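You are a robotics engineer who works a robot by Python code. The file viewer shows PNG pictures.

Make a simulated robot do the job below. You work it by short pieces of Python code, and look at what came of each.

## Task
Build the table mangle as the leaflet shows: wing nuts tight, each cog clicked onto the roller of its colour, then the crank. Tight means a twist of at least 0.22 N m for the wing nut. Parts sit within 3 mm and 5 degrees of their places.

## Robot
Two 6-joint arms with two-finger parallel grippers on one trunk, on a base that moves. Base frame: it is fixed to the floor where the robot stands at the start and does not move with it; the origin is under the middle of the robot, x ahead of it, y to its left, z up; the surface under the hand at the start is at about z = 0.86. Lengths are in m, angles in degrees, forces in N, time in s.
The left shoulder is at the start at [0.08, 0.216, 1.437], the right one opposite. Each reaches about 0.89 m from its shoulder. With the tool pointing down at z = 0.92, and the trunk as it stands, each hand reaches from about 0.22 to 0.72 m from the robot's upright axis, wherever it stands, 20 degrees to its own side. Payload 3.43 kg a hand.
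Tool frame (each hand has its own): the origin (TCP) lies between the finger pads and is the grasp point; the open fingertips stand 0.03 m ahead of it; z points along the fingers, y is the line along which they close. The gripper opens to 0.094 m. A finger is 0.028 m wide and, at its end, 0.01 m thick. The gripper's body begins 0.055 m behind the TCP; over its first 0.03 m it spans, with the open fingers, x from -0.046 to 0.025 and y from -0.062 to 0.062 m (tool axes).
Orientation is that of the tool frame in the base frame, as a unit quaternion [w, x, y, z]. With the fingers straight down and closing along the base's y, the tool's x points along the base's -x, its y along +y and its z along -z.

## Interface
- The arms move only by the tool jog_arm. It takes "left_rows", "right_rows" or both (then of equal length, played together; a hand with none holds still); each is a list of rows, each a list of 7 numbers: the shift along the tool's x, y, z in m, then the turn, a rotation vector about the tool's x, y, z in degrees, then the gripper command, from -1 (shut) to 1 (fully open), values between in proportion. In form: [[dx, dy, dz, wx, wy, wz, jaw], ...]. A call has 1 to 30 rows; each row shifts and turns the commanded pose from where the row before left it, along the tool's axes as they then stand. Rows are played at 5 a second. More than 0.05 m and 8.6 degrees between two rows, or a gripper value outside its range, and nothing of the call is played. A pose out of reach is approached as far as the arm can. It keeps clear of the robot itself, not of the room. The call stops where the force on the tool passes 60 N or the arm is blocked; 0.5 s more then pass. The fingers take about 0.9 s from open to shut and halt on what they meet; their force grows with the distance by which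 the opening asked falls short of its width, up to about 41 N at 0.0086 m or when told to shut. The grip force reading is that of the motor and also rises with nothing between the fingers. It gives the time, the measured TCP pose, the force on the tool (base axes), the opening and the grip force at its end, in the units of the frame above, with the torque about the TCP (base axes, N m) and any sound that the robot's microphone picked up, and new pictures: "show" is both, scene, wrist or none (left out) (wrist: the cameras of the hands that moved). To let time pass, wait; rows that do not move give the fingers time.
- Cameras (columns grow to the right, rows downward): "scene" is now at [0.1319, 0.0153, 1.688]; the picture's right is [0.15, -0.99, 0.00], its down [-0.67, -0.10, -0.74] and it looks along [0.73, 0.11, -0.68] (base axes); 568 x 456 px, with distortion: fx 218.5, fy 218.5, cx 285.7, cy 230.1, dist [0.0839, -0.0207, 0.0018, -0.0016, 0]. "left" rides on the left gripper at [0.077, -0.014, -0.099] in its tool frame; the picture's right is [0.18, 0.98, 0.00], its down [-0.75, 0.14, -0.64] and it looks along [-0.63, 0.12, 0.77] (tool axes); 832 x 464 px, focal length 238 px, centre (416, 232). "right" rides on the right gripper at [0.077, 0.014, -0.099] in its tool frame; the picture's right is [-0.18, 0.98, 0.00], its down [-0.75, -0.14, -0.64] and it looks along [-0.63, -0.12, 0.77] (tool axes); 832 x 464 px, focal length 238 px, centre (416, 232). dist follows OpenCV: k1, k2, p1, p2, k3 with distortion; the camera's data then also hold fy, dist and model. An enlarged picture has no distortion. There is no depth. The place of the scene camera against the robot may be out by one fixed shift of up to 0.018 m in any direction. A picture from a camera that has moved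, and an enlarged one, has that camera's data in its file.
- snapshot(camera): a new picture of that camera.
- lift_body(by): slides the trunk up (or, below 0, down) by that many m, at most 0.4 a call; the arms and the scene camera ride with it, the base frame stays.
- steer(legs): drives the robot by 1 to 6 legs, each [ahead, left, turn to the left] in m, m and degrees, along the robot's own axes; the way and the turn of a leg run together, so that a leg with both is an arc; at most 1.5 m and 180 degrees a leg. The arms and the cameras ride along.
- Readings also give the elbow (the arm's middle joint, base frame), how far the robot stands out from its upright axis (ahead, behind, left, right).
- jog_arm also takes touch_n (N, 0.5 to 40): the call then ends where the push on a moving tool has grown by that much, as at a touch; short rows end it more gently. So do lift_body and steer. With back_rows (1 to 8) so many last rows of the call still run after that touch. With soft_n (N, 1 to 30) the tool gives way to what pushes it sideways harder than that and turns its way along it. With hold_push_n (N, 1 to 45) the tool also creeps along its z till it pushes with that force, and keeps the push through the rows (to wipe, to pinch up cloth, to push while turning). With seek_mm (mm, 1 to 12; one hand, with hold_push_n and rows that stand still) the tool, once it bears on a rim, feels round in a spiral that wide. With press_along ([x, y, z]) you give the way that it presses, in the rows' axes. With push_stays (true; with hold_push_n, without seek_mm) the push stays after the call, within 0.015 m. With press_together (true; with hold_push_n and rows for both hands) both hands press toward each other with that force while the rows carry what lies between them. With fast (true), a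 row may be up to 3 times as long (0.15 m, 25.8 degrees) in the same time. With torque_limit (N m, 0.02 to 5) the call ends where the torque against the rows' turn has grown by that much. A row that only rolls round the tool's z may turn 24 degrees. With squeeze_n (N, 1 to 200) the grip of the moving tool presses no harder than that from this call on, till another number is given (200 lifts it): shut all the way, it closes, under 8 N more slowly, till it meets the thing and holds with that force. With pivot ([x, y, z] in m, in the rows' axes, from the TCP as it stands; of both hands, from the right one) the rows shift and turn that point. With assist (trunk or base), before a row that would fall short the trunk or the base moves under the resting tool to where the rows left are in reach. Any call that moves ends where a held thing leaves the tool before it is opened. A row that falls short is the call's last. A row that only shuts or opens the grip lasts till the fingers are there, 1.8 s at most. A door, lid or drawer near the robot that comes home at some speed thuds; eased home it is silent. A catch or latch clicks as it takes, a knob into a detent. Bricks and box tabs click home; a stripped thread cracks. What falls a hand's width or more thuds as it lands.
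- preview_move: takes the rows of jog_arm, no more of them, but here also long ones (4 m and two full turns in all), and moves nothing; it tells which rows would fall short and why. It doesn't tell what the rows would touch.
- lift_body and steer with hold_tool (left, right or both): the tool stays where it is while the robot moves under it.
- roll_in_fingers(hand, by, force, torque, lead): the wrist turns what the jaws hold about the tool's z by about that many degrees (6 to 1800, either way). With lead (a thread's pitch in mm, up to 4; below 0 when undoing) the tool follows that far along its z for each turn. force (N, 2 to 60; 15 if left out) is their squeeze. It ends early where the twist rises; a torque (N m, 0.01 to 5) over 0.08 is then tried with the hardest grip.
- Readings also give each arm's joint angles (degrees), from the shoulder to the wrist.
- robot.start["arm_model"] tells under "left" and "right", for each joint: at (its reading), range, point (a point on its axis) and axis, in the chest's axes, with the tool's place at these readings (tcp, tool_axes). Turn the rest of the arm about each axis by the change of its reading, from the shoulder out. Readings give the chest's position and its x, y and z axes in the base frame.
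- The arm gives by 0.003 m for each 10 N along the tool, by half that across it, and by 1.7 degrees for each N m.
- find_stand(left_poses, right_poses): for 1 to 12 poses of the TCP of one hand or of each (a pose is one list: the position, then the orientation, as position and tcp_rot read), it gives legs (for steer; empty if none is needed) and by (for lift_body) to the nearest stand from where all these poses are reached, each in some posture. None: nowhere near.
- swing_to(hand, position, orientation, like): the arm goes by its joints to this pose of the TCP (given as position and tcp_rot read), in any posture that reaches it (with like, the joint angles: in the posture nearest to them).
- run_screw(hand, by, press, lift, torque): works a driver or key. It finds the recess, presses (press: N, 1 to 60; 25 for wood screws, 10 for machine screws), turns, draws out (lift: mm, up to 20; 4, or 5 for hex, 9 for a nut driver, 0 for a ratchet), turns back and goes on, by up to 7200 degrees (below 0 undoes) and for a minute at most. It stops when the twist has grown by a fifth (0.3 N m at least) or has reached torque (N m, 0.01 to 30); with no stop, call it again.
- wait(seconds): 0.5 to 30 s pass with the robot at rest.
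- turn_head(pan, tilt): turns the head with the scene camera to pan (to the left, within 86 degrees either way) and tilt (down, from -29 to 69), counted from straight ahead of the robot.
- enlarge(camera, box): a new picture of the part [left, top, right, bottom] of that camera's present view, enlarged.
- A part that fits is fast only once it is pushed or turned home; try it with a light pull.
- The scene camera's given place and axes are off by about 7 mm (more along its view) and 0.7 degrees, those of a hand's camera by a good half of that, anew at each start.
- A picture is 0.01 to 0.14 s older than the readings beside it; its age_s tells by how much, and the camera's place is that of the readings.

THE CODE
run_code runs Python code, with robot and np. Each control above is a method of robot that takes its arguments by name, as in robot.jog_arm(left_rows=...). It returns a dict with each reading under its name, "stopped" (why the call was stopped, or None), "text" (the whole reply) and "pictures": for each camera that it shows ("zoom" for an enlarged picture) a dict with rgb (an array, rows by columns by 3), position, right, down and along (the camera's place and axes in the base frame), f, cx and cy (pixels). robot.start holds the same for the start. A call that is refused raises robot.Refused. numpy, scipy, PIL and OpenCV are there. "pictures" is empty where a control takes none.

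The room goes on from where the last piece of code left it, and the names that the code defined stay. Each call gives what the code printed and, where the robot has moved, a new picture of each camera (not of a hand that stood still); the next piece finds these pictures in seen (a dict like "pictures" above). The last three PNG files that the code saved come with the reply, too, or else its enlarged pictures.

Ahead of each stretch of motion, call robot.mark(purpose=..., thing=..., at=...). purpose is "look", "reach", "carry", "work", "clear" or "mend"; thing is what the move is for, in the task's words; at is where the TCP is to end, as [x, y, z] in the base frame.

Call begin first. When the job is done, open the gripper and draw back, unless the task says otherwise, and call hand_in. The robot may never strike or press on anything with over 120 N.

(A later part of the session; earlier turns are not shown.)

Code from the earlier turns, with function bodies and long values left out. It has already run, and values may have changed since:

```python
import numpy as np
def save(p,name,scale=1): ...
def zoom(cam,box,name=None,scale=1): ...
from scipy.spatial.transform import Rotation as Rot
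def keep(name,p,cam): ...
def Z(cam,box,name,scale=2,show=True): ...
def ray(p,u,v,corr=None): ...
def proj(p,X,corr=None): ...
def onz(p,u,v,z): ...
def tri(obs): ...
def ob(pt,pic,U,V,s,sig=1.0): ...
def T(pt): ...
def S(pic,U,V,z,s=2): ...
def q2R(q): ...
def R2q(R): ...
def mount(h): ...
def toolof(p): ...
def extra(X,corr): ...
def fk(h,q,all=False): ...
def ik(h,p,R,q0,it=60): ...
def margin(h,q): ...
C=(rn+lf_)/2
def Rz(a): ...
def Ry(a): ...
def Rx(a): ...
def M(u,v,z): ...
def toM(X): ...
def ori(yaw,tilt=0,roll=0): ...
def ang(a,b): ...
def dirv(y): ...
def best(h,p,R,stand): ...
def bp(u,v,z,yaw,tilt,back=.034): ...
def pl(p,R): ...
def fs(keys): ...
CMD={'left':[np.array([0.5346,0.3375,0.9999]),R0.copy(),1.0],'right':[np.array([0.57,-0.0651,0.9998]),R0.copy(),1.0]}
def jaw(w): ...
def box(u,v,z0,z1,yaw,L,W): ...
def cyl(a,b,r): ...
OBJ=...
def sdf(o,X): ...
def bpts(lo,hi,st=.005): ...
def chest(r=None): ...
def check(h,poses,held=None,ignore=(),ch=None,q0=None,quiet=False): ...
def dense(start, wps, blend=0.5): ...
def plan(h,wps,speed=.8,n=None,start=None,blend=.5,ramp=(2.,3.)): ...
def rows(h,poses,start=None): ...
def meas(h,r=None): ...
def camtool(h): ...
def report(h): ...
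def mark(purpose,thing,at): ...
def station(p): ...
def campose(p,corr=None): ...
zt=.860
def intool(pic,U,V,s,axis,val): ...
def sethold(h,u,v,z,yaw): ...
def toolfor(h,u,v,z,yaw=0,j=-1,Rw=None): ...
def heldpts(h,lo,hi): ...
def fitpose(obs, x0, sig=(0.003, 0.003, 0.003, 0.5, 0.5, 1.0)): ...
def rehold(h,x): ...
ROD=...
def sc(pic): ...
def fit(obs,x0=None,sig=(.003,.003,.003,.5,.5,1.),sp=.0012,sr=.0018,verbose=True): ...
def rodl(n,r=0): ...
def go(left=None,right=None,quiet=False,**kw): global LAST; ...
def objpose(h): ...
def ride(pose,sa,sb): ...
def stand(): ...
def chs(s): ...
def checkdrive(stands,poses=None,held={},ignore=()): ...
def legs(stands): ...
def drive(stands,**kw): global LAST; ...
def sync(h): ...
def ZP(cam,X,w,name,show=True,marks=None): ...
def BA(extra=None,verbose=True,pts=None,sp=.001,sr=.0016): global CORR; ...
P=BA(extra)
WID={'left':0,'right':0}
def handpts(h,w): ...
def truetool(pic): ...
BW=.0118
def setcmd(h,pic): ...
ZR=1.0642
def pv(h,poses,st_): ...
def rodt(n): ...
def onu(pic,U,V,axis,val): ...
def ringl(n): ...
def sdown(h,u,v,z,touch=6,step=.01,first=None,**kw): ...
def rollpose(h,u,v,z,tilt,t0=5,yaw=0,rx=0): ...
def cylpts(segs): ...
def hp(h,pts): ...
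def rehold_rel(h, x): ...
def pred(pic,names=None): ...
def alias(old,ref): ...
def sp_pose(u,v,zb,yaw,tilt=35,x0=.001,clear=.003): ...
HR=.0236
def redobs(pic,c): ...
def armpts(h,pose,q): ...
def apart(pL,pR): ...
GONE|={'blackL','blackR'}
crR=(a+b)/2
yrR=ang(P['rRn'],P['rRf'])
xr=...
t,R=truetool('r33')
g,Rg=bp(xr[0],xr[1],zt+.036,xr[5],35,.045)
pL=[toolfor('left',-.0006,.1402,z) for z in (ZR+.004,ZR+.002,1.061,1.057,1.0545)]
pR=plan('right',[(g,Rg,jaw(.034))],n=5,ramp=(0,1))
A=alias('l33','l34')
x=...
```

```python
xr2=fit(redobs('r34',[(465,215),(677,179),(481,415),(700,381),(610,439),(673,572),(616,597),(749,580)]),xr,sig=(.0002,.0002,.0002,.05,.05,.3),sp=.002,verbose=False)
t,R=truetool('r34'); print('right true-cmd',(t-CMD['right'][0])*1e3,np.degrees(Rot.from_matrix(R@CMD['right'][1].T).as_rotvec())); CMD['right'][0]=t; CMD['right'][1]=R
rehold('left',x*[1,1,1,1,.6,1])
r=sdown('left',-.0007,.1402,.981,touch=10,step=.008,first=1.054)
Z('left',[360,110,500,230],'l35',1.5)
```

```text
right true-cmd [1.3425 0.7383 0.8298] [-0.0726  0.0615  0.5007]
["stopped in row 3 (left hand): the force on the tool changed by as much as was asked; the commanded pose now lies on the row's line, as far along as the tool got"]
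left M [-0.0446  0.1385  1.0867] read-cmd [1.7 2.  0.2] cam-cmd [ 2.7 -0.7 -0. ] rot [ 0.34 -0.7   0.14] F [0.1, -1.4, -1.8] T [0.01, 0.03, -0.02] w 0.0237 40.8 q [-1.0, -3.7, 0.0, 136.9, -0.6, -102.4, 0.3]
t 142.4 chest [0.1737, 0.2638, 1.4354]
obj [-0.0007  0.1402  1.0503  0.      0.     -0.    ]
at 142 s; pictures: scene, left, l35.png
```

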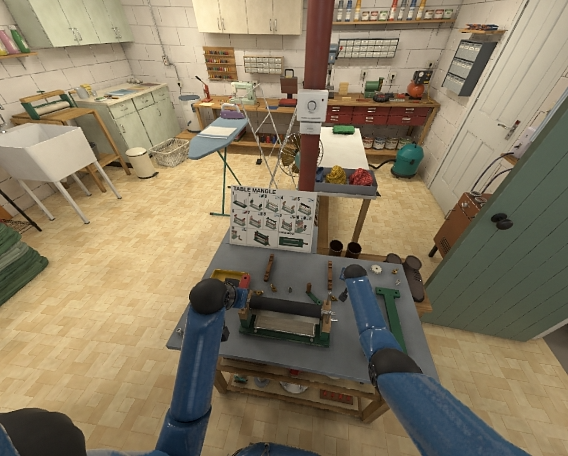

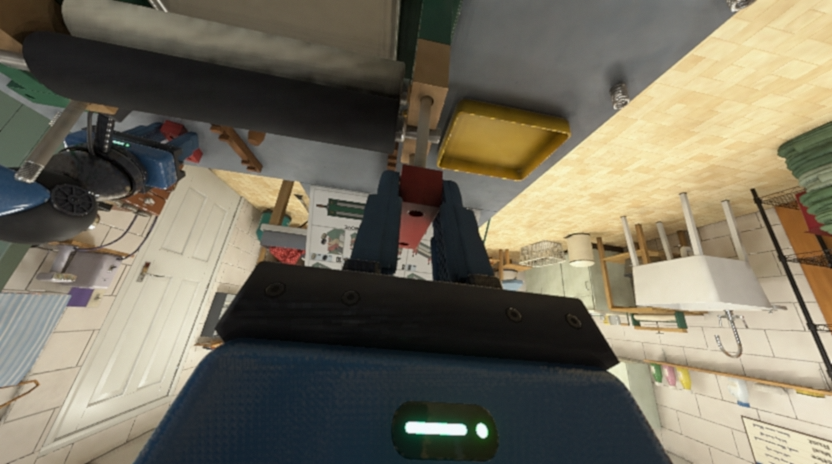

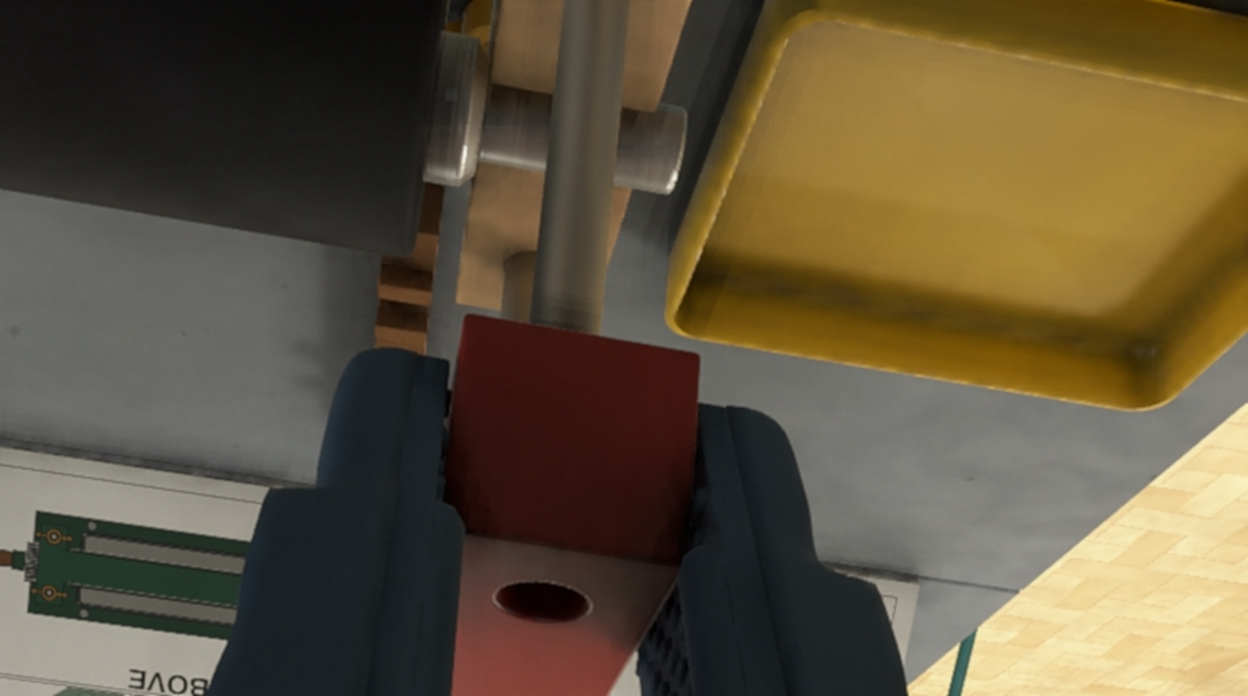

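```python
r=sdown('left',-.0007,.1399,.981,touch=10,step=.008,first=1.050)
Z('left',[360,110,500,230],'l36',1.5)
```

```text
["stopped in row 4 (left hand): the force on the tool changed by as much as was asked; the commanded pose now lies on the row's line, as far along as the tool got"]
left M [-0.0462  0.1387  1.0819] read-cmd [ 2.9  0.7 -0.3] cam-cmd [ 1.1 -0.1  0.2] rot [ 0.21 -1.06  0.43] F [0.1, 0.5, 1.3] T [-0.01, -0.15, 0.05] w 0.0237 41.3 q [-1.3, -4.5, 0.0, 136.6, -0.8, -100.6, 0.7]
t 143.9 chest [0.174, 0.2634, 1.4361]
obj [-0.0007  0.1399  1.0454  0.      0.     -0.    ]
at 144 s; pictures: scene, left, l36.png
```

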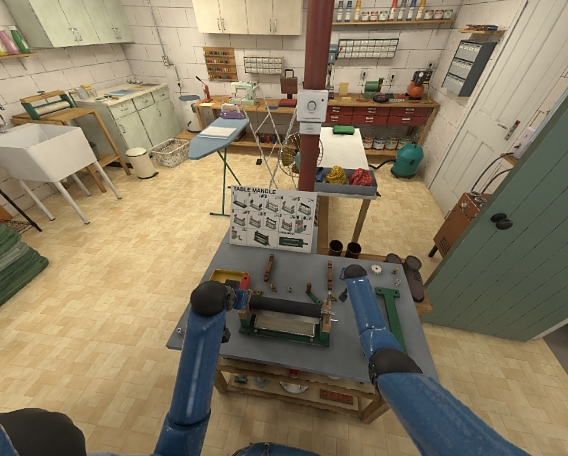

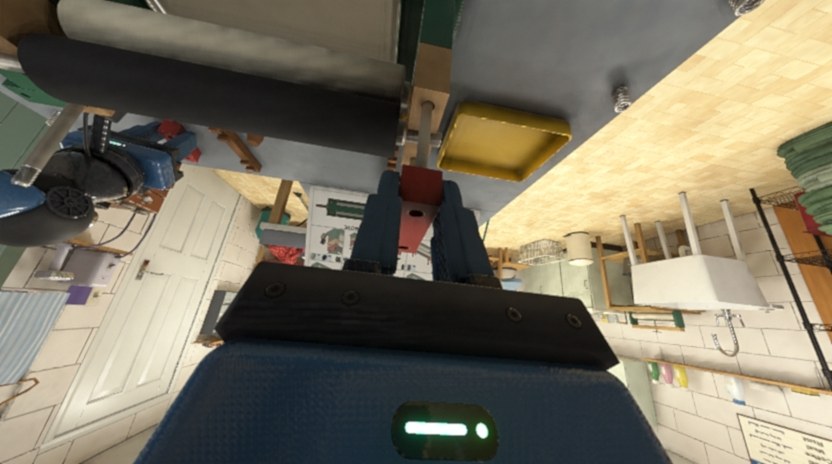

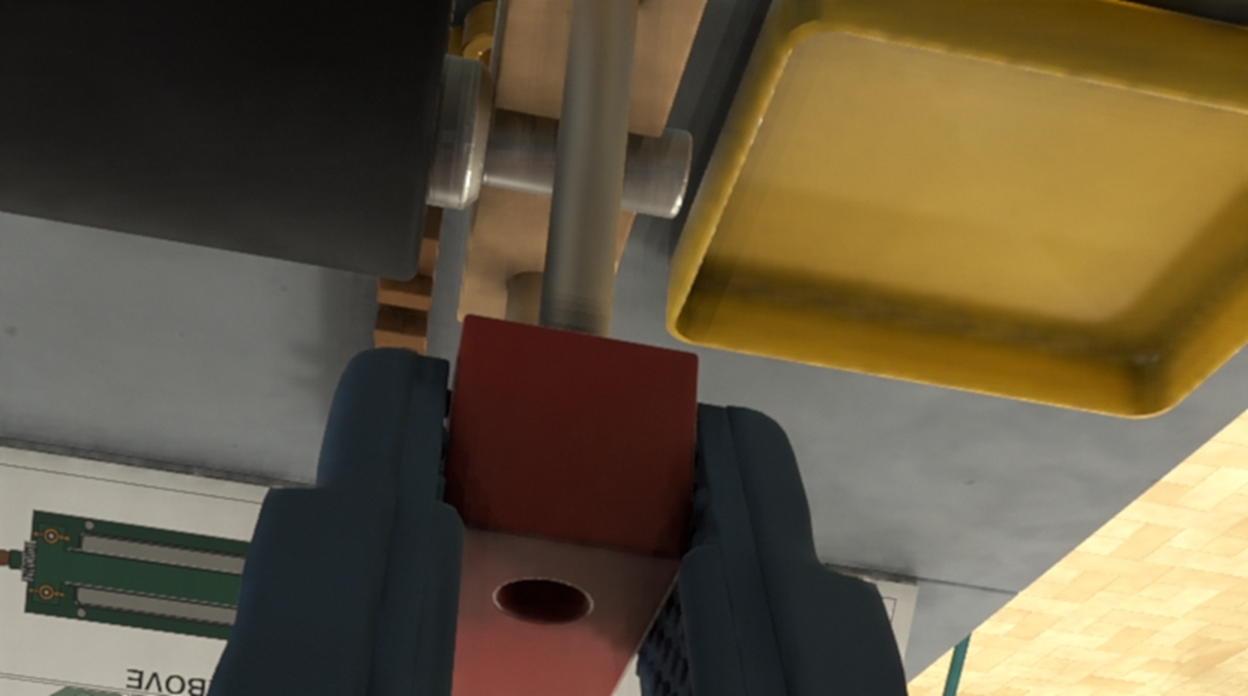

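```python
Z('left',[360,160,480,270],'l36b',1.5)
ZP('scene',M(.02,.13,1.05),50,'s36'); pred('s36')
```

```text
s36 {'wn1': (804, 620), 'boltFL': (898, 887), 'rodLFt': (517, 337), 'rodLNt': (389, 720)}
at 144 s; pictures: l36b.png, s36.png
```

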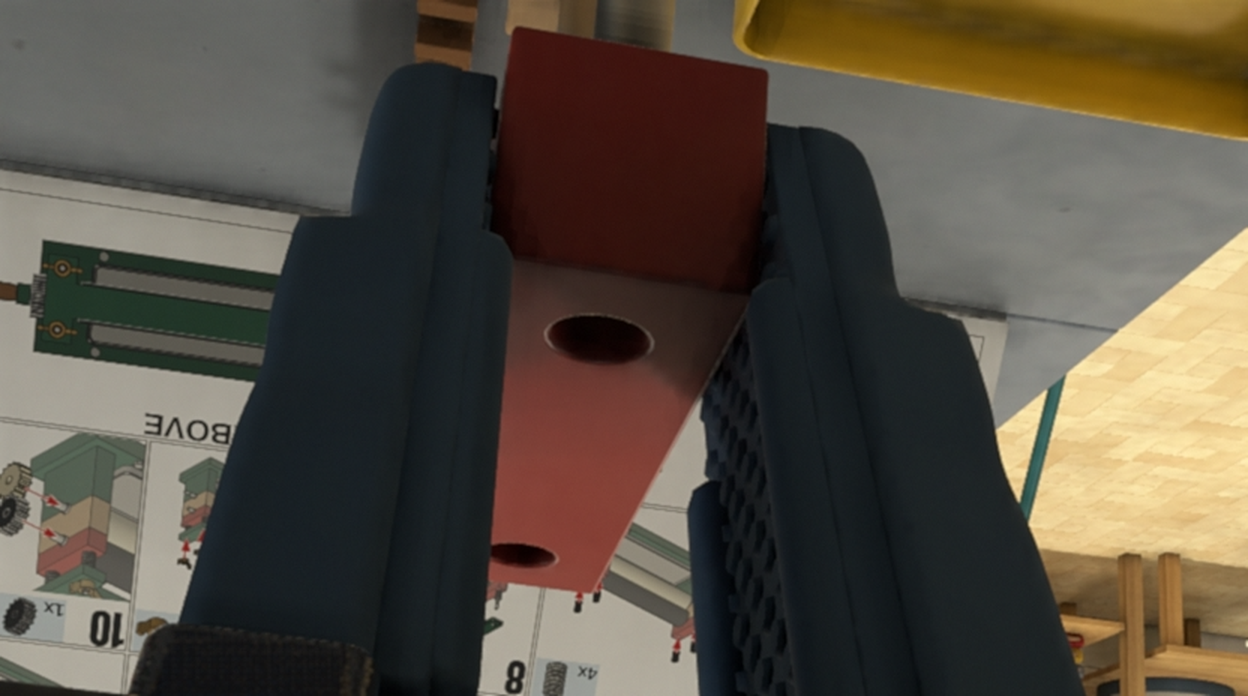

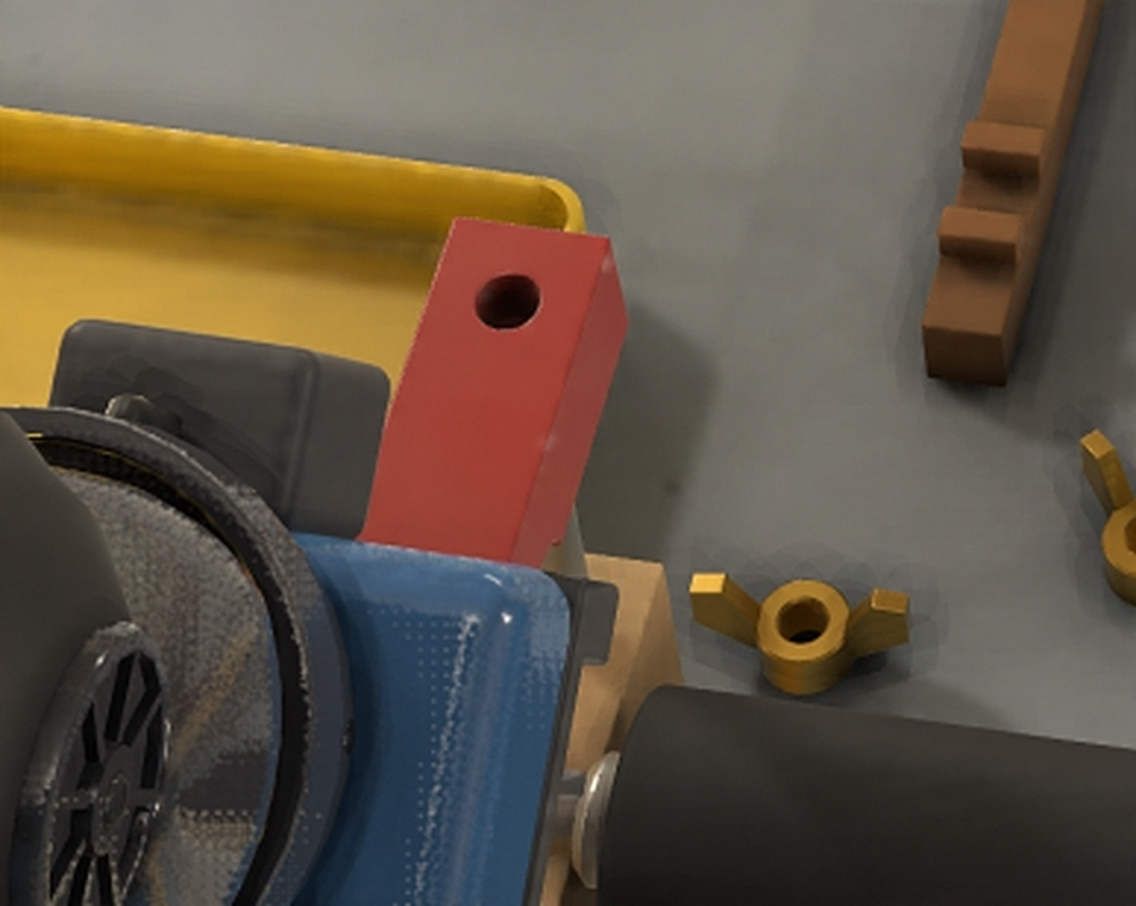

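```python
x=fit(redobs('l36b',[(514,27),(768,69),None,None,(599,339),(521,555),None,(594,591)])+[('l',([-.045,-BW,HR],[-.045,BW,HR]),'l36b',620,275),
 ('p',[.032,0,HR],'s36',507,301),('p',[.045,BW,HR],'s36',454,218),('p',[.045,-BW,HR],'s36',610,237),('p',[.045,-BW,0],'s36',630,320),('l',([0,BW,HR],[.045,BW,HR]),'s36',361,540),
 ('L',rodl('LN'),'l36',576,320),('L',rodl('LN'),'l36',605,2),('L',rodl('LF',.004),'l36',505,315),('P',[.045,.1289,.9865],'l36',458,320,.4),('P',[0,.157,.9865],'l36',683,174,.6),
 ('P','wn1','s36',803,619,.3),('P',[.045,.1289,.9865],'s36',661,562,.3),('L',rodl('LF',.004),'s36',577,520,.3)],objpose('left'),sig=(.002,.002,.002,.3,4,.5))
Ro=Rot.from_euler('xyz',x[3:],degrees=True)
print('holes at bottom',x[:3]+Ro.apply([-.032,0,0]),x[:3]+Ro.apply([.032,0,0]),ROD['LN'],ROD['LF'])
```

```text
pose [ 0.0007  0.1395  1.0479  0.126  -3.9306  0.4645] sd [0.47 0.18 0.53] [0.23 0.19 0.13]
 res [ 1.2  0.6  1.   0.4  1.2 -0.6 -0.6  1.2 -0.9 -1.1  0.9  1.7  1.5  1.6 -0.4  0.7 -0.4 -0.1  0.8  6.2  0.3  1.6  0.5  0.7 -1.5  0.9 -1.4 -1.3  1.4  2.7  0.5
 -0.9]
  left [ 0.1  0.2 -1.1] [ 0.06 -0.11  0.12]
  scene [0.5 0.2 1.5] [ 0.05  0.08 -0.19]
holes at bottom [-0.0312  0.1393  1.0457] [0.0326 0.1398 1.0501] [-0.0325  0.1401] [0.0316 0.1404]
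at 144 s; pictures: none, as the robot has not moved
```

```python
rehold('left',x)
check('left',[toolfor('left',-.0008,.1403,.9865)])
mark('mend','red block (left)',toolfor('left',0,.14,.9865)[0])
a=toolfor('left',-.0008,.1403,1.0515)
r=go(left=plan('left',[a],n=3))
Z('left',[360,110,500,270],'l37',1.5)
ZP('scene',M(.02,.13,1.05),50,'s37')
```

```text
left rows 1 min margin (18, 0, [-0.0, -7.0, 0.0, 129.0, 1.0, -95.0, -0.0]) end q [-0.0, -7.0, 0.0, 129.0, 1.0, -95.0, -0.0] | near: {'fing-wL': (4, 0), 'fing-black': (6, 0), 'fing-rodLN': (8, 0)}
left M [-0.0447  0.1399  1.0877] read-cmd [ 2.7  0.9 -1.4] cam-cmd [ 1.7 -0.1 -0.9] rot [0.34 0.   0.02] F [0.2, 0.4, -1.5] T [0.0, 0.04, 0.04] w 0.0237 41.5 q [-0.6, -0.3, 0.0, 135.2, 0.2, -108.5, -0.3]
t 144.9 chest [0.1737, 0.2638, 1.4349]
at 145 s; pictures: scene, left, l37.png, s37.png
```

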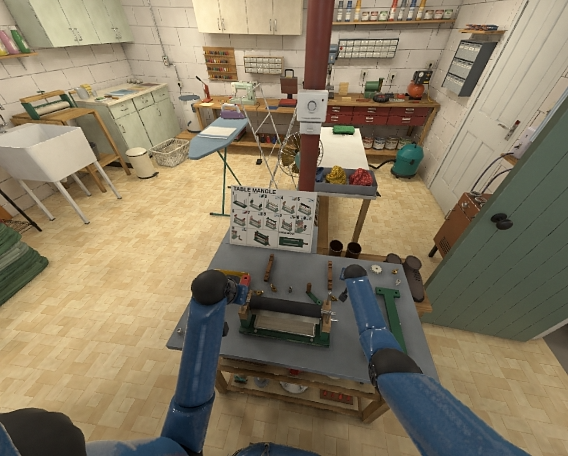

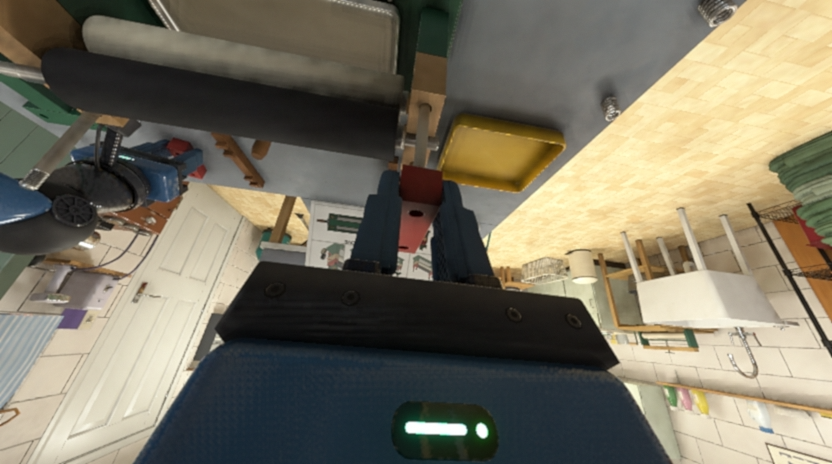

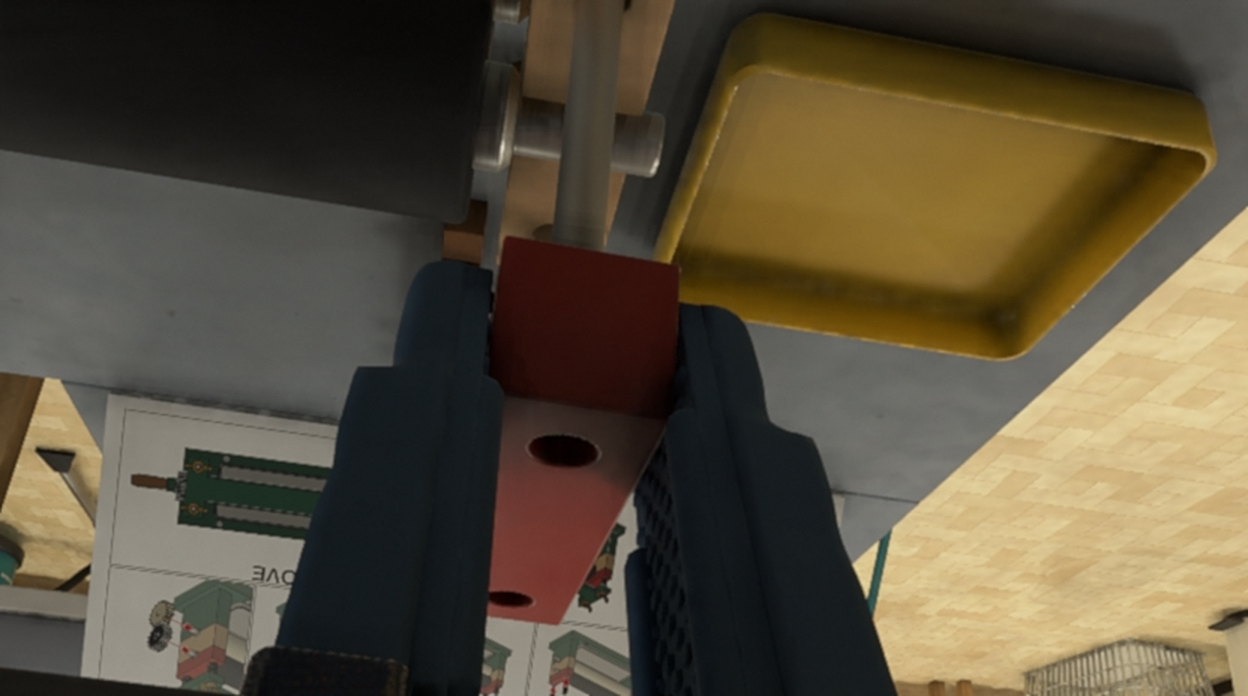

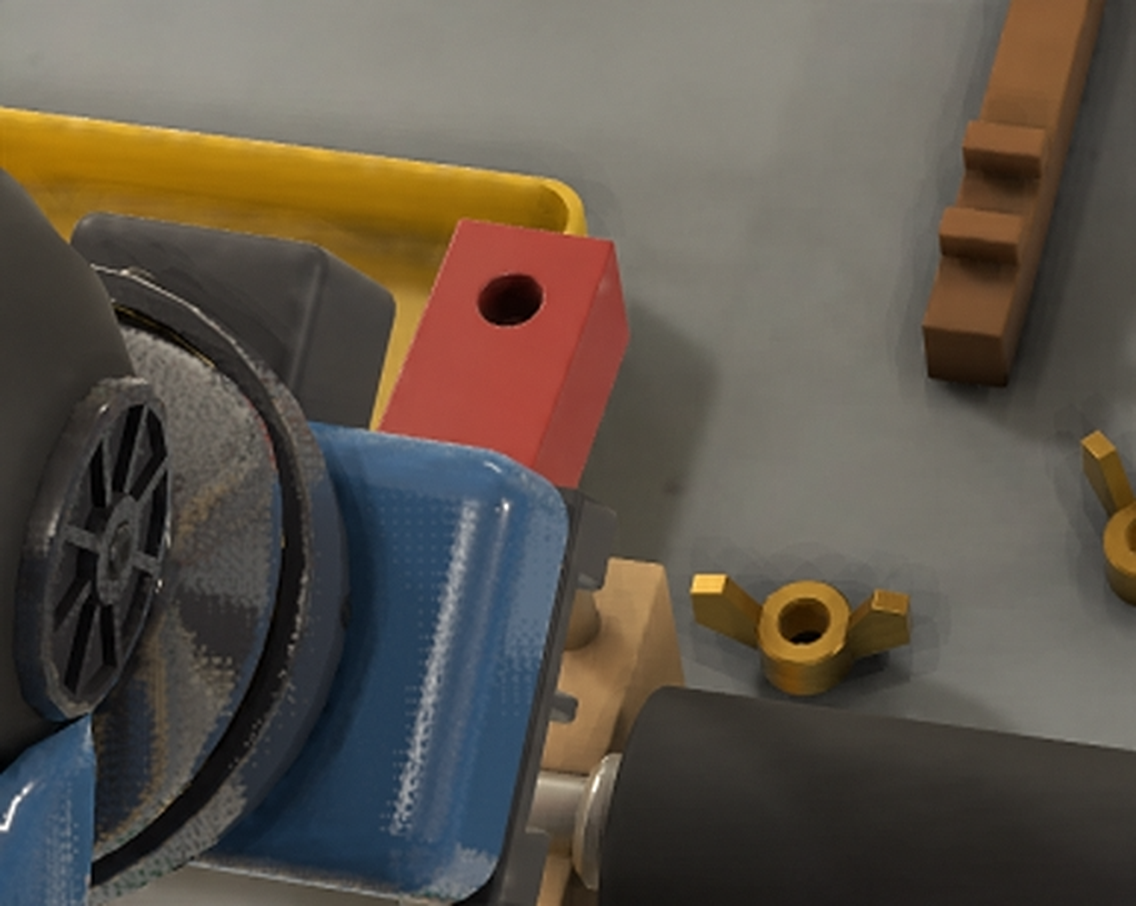

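```python
mark('carry','red block (left)',toolfor('left',0,.14,.9865)[0])
ps=[toolfor('left',-.0008,.1403,z) for z in [1.050,1.0485,1.047,1.045,1.041]+list(np.linspace(1.033,.993,6))+[.989,.9865,.984,.982]]
r=go(left=ps,touch_n=4); print(objpose('left'))
Z('left',[360,110,500,270],'l38',1.5)
```

```text
["stopped in row 14 (left hand): the force on the tool changed by as much as was asked; the commanded pose now lies on the row's line, as far along as the tool got"]
left M [-0.0442  0.1396  1.0267] read-cmd [ 3.8  1.1 -0.6] cam-cmd [ 2.1 -0.5  0.6] rot [ 0.23 -0.32  0.36] F [1.2, 0.5, -0.1] T [-0.03, -0.03, 0.06] w 0.0237 40.9 q [-0.6, -6.3, 0.0, 128.6, 0.2, -95.6, -0.1]
t 148.8 chest [0.1738, 0.2636, 1.4349]
[-0.0008  0.1403  0.989  -0.      0.      0.    ]
at 149 s; pictures: scene, left, l38.png
```

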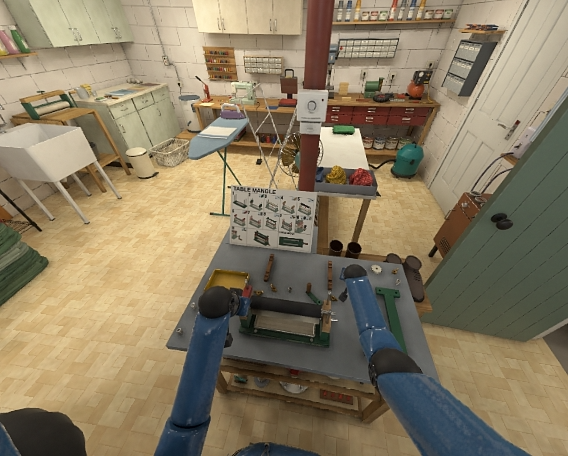

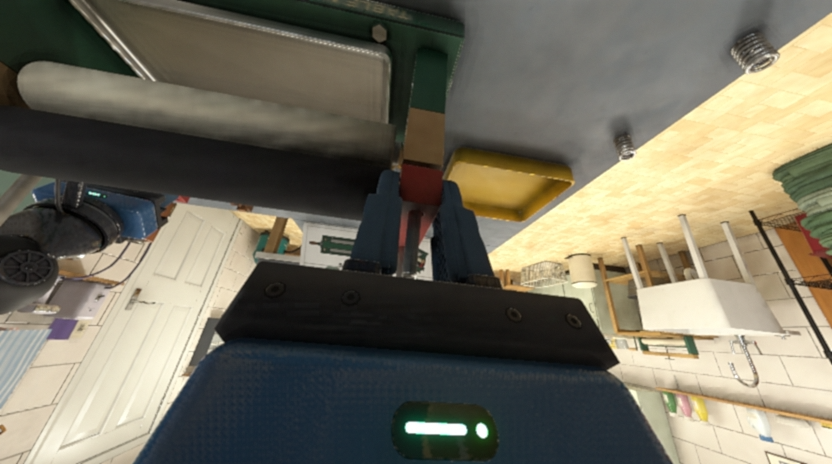

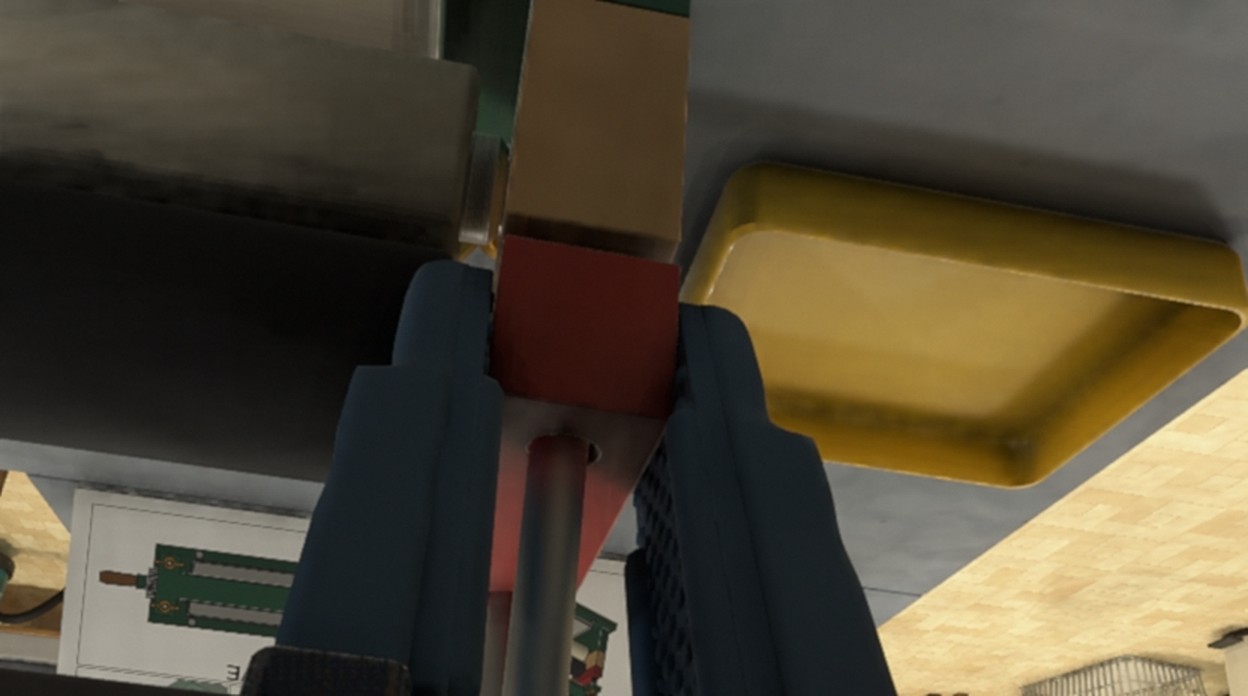

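```python
r=sdown('left',-.0002,.1403,.982,touch=5,step=.0015,first=.989)
Z('left',[360,110,500,220],'l39',1.5)
mark('reach','red block (right)',g)
r=go(right=[(g,Rg,jaw(.030)),(g,Rg,-1)])
Z('right',[330,130,500,260],'r39',1.5)
```

```text
["stopped in row 6 (left hand): the force on the tool changed by as much as was asked; the commanded pose now lies on the row's line, as far along as the tool got"]
left M [-0.0438  0.14    1.0265] read-cmd [ 1.8  0.8 -0.2] cam-cmd [ 2.  -0.1  1.8] rot [ 0.1  -0.55  0.43] F [0.4, -0.4, 0.8] T [0.0, -0.07, 0.07] w 0.0237 41.0 q [-0.6, -6.5, 0.0, 128.5, 0.2, -95.2, 0.1]
t 150.5 chest [0.1736, 0.2636, 1.4349]
obj [-0.0002  0.1403  0.9876 -0.      0.      0.    ]
right M [ 0.22   -0.2533  0.8954] read-cmd [ 2.5 -0.9 -2.3] cam-cmd [ 3.2 -0.2 -0.6] rot [ 0.03 -0.03 -0.02] F [0.6, 0.8, -0.4] T [0.02, -0.02, 0.03] w 0.0237 40.8 q [-6.9, 32.0, 0.0, 49.5, -16.7, -49.9, 29.8]
t 151.2 chest [0.1737, 0.2636, 1.4349]
at 151 s; pictures: scene, right, l39.png, r39.png
```

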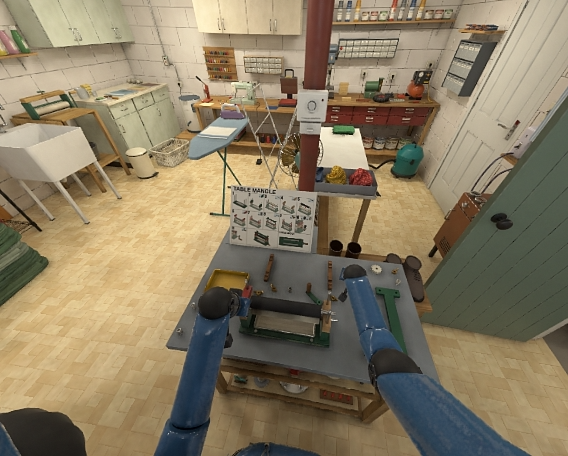

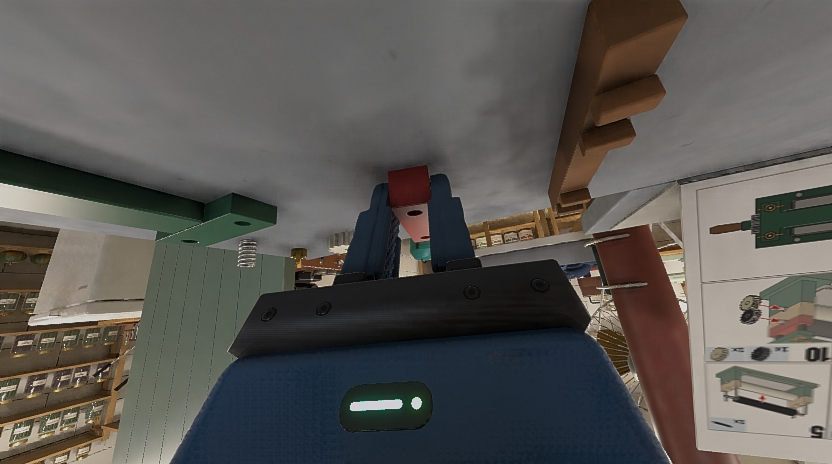

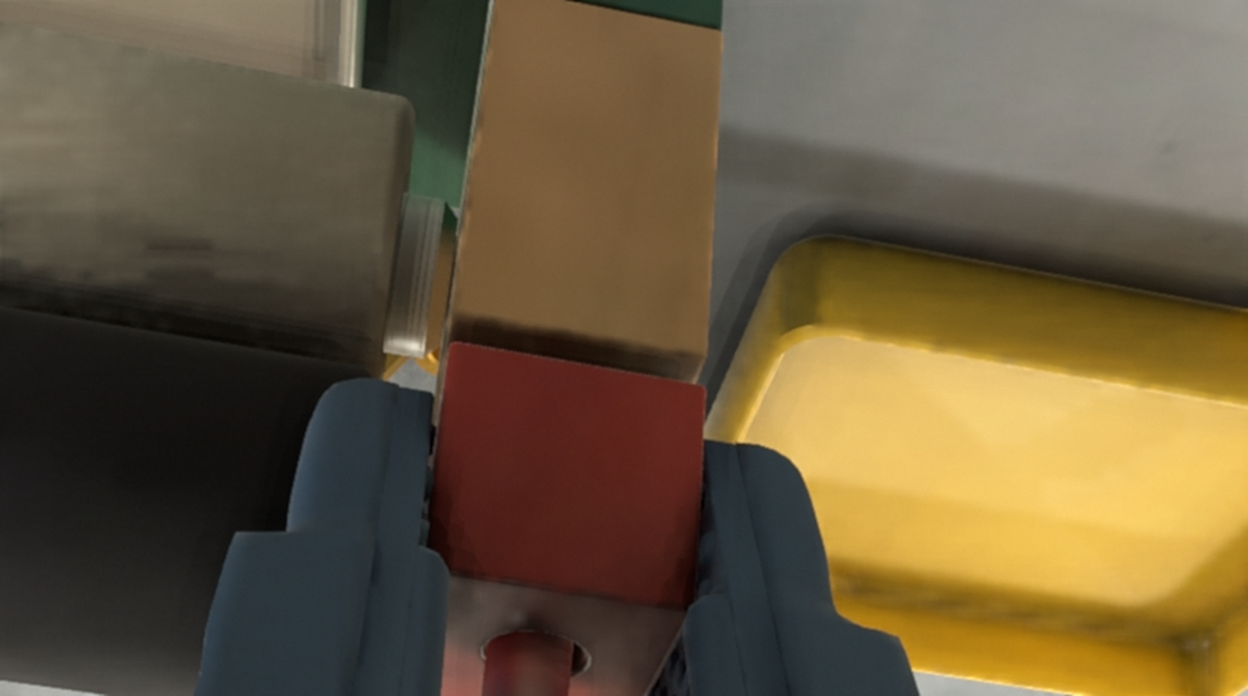

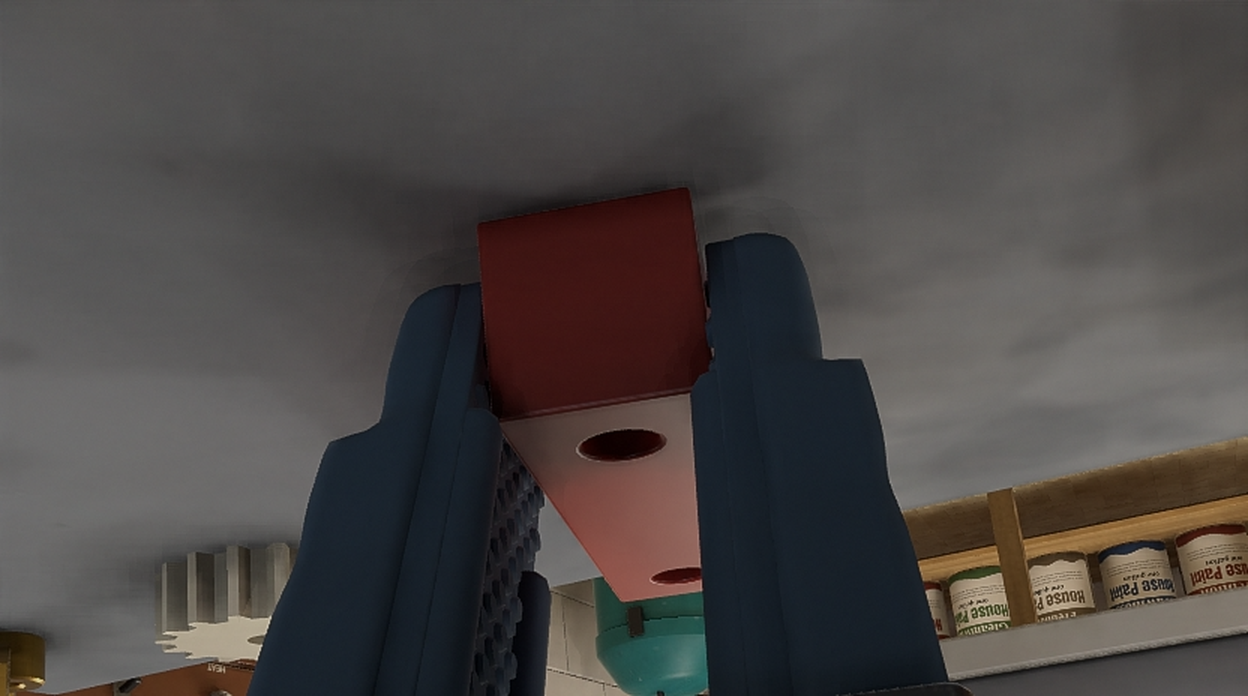

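```python
OBJ['rL']=box(0,.14,.9865,1.012,0,.09,.024); WID['left']=0; WID['right']=.024; GONE|={'rRn','rRf'}
sync('left'); sethold('right',xr2[0],xr2[1],zt,xr2[5])
HPR=heldpts('right',[-.045,-.012,0],[.045,.012,HR])
tg=toolfor('right',-.0008,-.1398,ZR+.008)
pR=plan('right',[toolfor('right',.255,-.266,zt+.07,-15),toolfor('right',.14,-.235,1.09,-6),toolfor('right',.01,-.15,ZR+.03,0),tg],ramp=(2,4))
s2=toM(P['spL2']); g,Rg=sp_pose(s2[0],s2[1],zt,30); pre=g-Rg[:,2]*.012+[0,0,.02]
p0,R0_,_=CMD['left']
pL=[(p0,R0_,jaw(.036))]+plan('left',[(p0-R0_[:,2]*.03+M(-.025,0,0)-C,R0_,jaw(.04),.4),(M(-.075,.24,1.04),ori(12,30),jaw(.034)),(pre-Rg[:,2]*.03+[0,0,.03],Rg,jaw(.032)),(pre,Rg,jaw(.032))],start=(p0,R0_,jaw(.036)),ramp=(2,4))
check('right',pR,held=HPR,ignore=['rR']); check('left',pL); check('left',[(g,Rg,jaw(.03))],ignore=['sp2'])
print(robot.preview_move(left_rows=rows('left',pL+[(g,Rg,0)]))['text'],robot.preview_move(right_rows=rows('right',pR))['text'])
```

```text
right rows 14 min margin (9, 11, [-28.0, 4.0, 0.0, 135.0, -16.0, -106.0, 19.0]) end q [-30.0, 2.0, 0.0, 134.0, -17.0, -104.0, 21.0] | near: {'held-rodRN': (8, 13), 'held-rodRF': (8, 13), 'held-table': (10, 0), 'fing-table': (13, 0), 'fing-rodRN': (15, 13)}
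left rows 12 min margin (10, 3, [7.0, -11.0, 0.0, 137.0, 1.0, -98.0, -2.0]) end q [26.0, -2.0, 0.0, 102.0, -2.0, -66.0, 4.0] | near: {'fing-black': (6, 0), 'fing-rL': (6, 0), 'fing-wL': (9, 0), 'fing-rodLN': (14, 0), 'fing-sp2': (16, 11), 'fing-blackS': (20, 0)}
left rows 1 min margin (51, 0, [26.0, -1.0, 0.0, 96.0, -3.0, -60.0, 4.0]) end q [26.0, -1.0, 0.0, 96.0, -3.0, -60.0, 4.0] | near: {'fing-table': (3, 0)}
every row is in reach every row is in reach
at 151 s; pictures: scene
```

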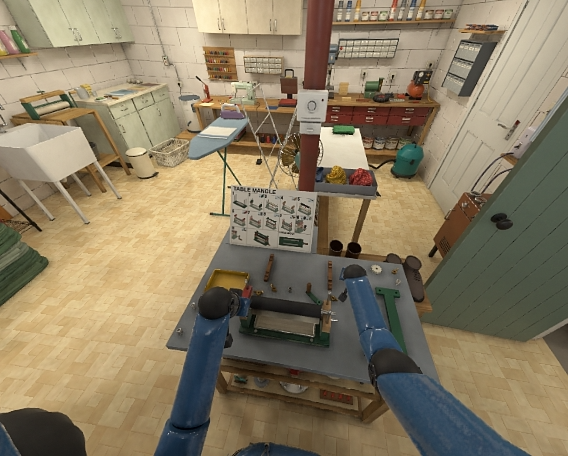

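```python
mark('carry','red block (right)',toolfor('right',0,-.14,.9865)[0])
r=go(left=pL,right=pR)
Z('right',[320,70,500,260],'r40',1.5); pred('r40')
ZP('scene',M(.04,-.14,1.06),70,'s40'); pred('s40')
ZP('scene',M(-.03,.14,.99),50,'s40l')
```

```text
left M [-0.0098  0.3544  0.9265] read-cmd [0.3 1.1 0.9] cam-cmd [-0.9 -0.6  1. ] rot [ 0.22 -0.22  0.16] F [0.7, 0.8, -0.6] T [0.01, 0.0, 0.01] w 0.0328 0.1 q [25.9, -1.8, 0.0, 102.2, -2.8, -65.3, 4.6]
right M [-0.0439 -0.1413  1.1092] read-cmd [ 2.1 -1.6 -0.7] cam-cmd [ 1.8 -1.9  1. ] rot [-0.05  0.1   0.01] F [-0.7, 0.5, -0.8] T [0.01, 0.06, 0.02] w 0.0237 41.0 q [-29.0, 2.1, 0.0, 133.6, -16.8, -103.8, 20.5]
t 154.3 chest [0.1735, 0.2634, 1.4349]
r40 {'crH': (689, 76), 'crT': (830, 242), 'spM': (1009, 113), 'rodRFt': (677, 483), 'wn3': (565, 157), 'bar3': (239, 331), 'bar4': (126, 352), 'cogW': (338, 429), 'rodRNt': (630, 348), 'wn2': (1189, 36)}
s40 {'crH': (398, 657), 'crT': (241, 369), 'rodRFt': (574, 481), 'wn3': (618, 589), 'rodRNt': (574, 778)}
at 154 s; pictures: scene, right, left, r40.png, s40.png, s40l.png
```

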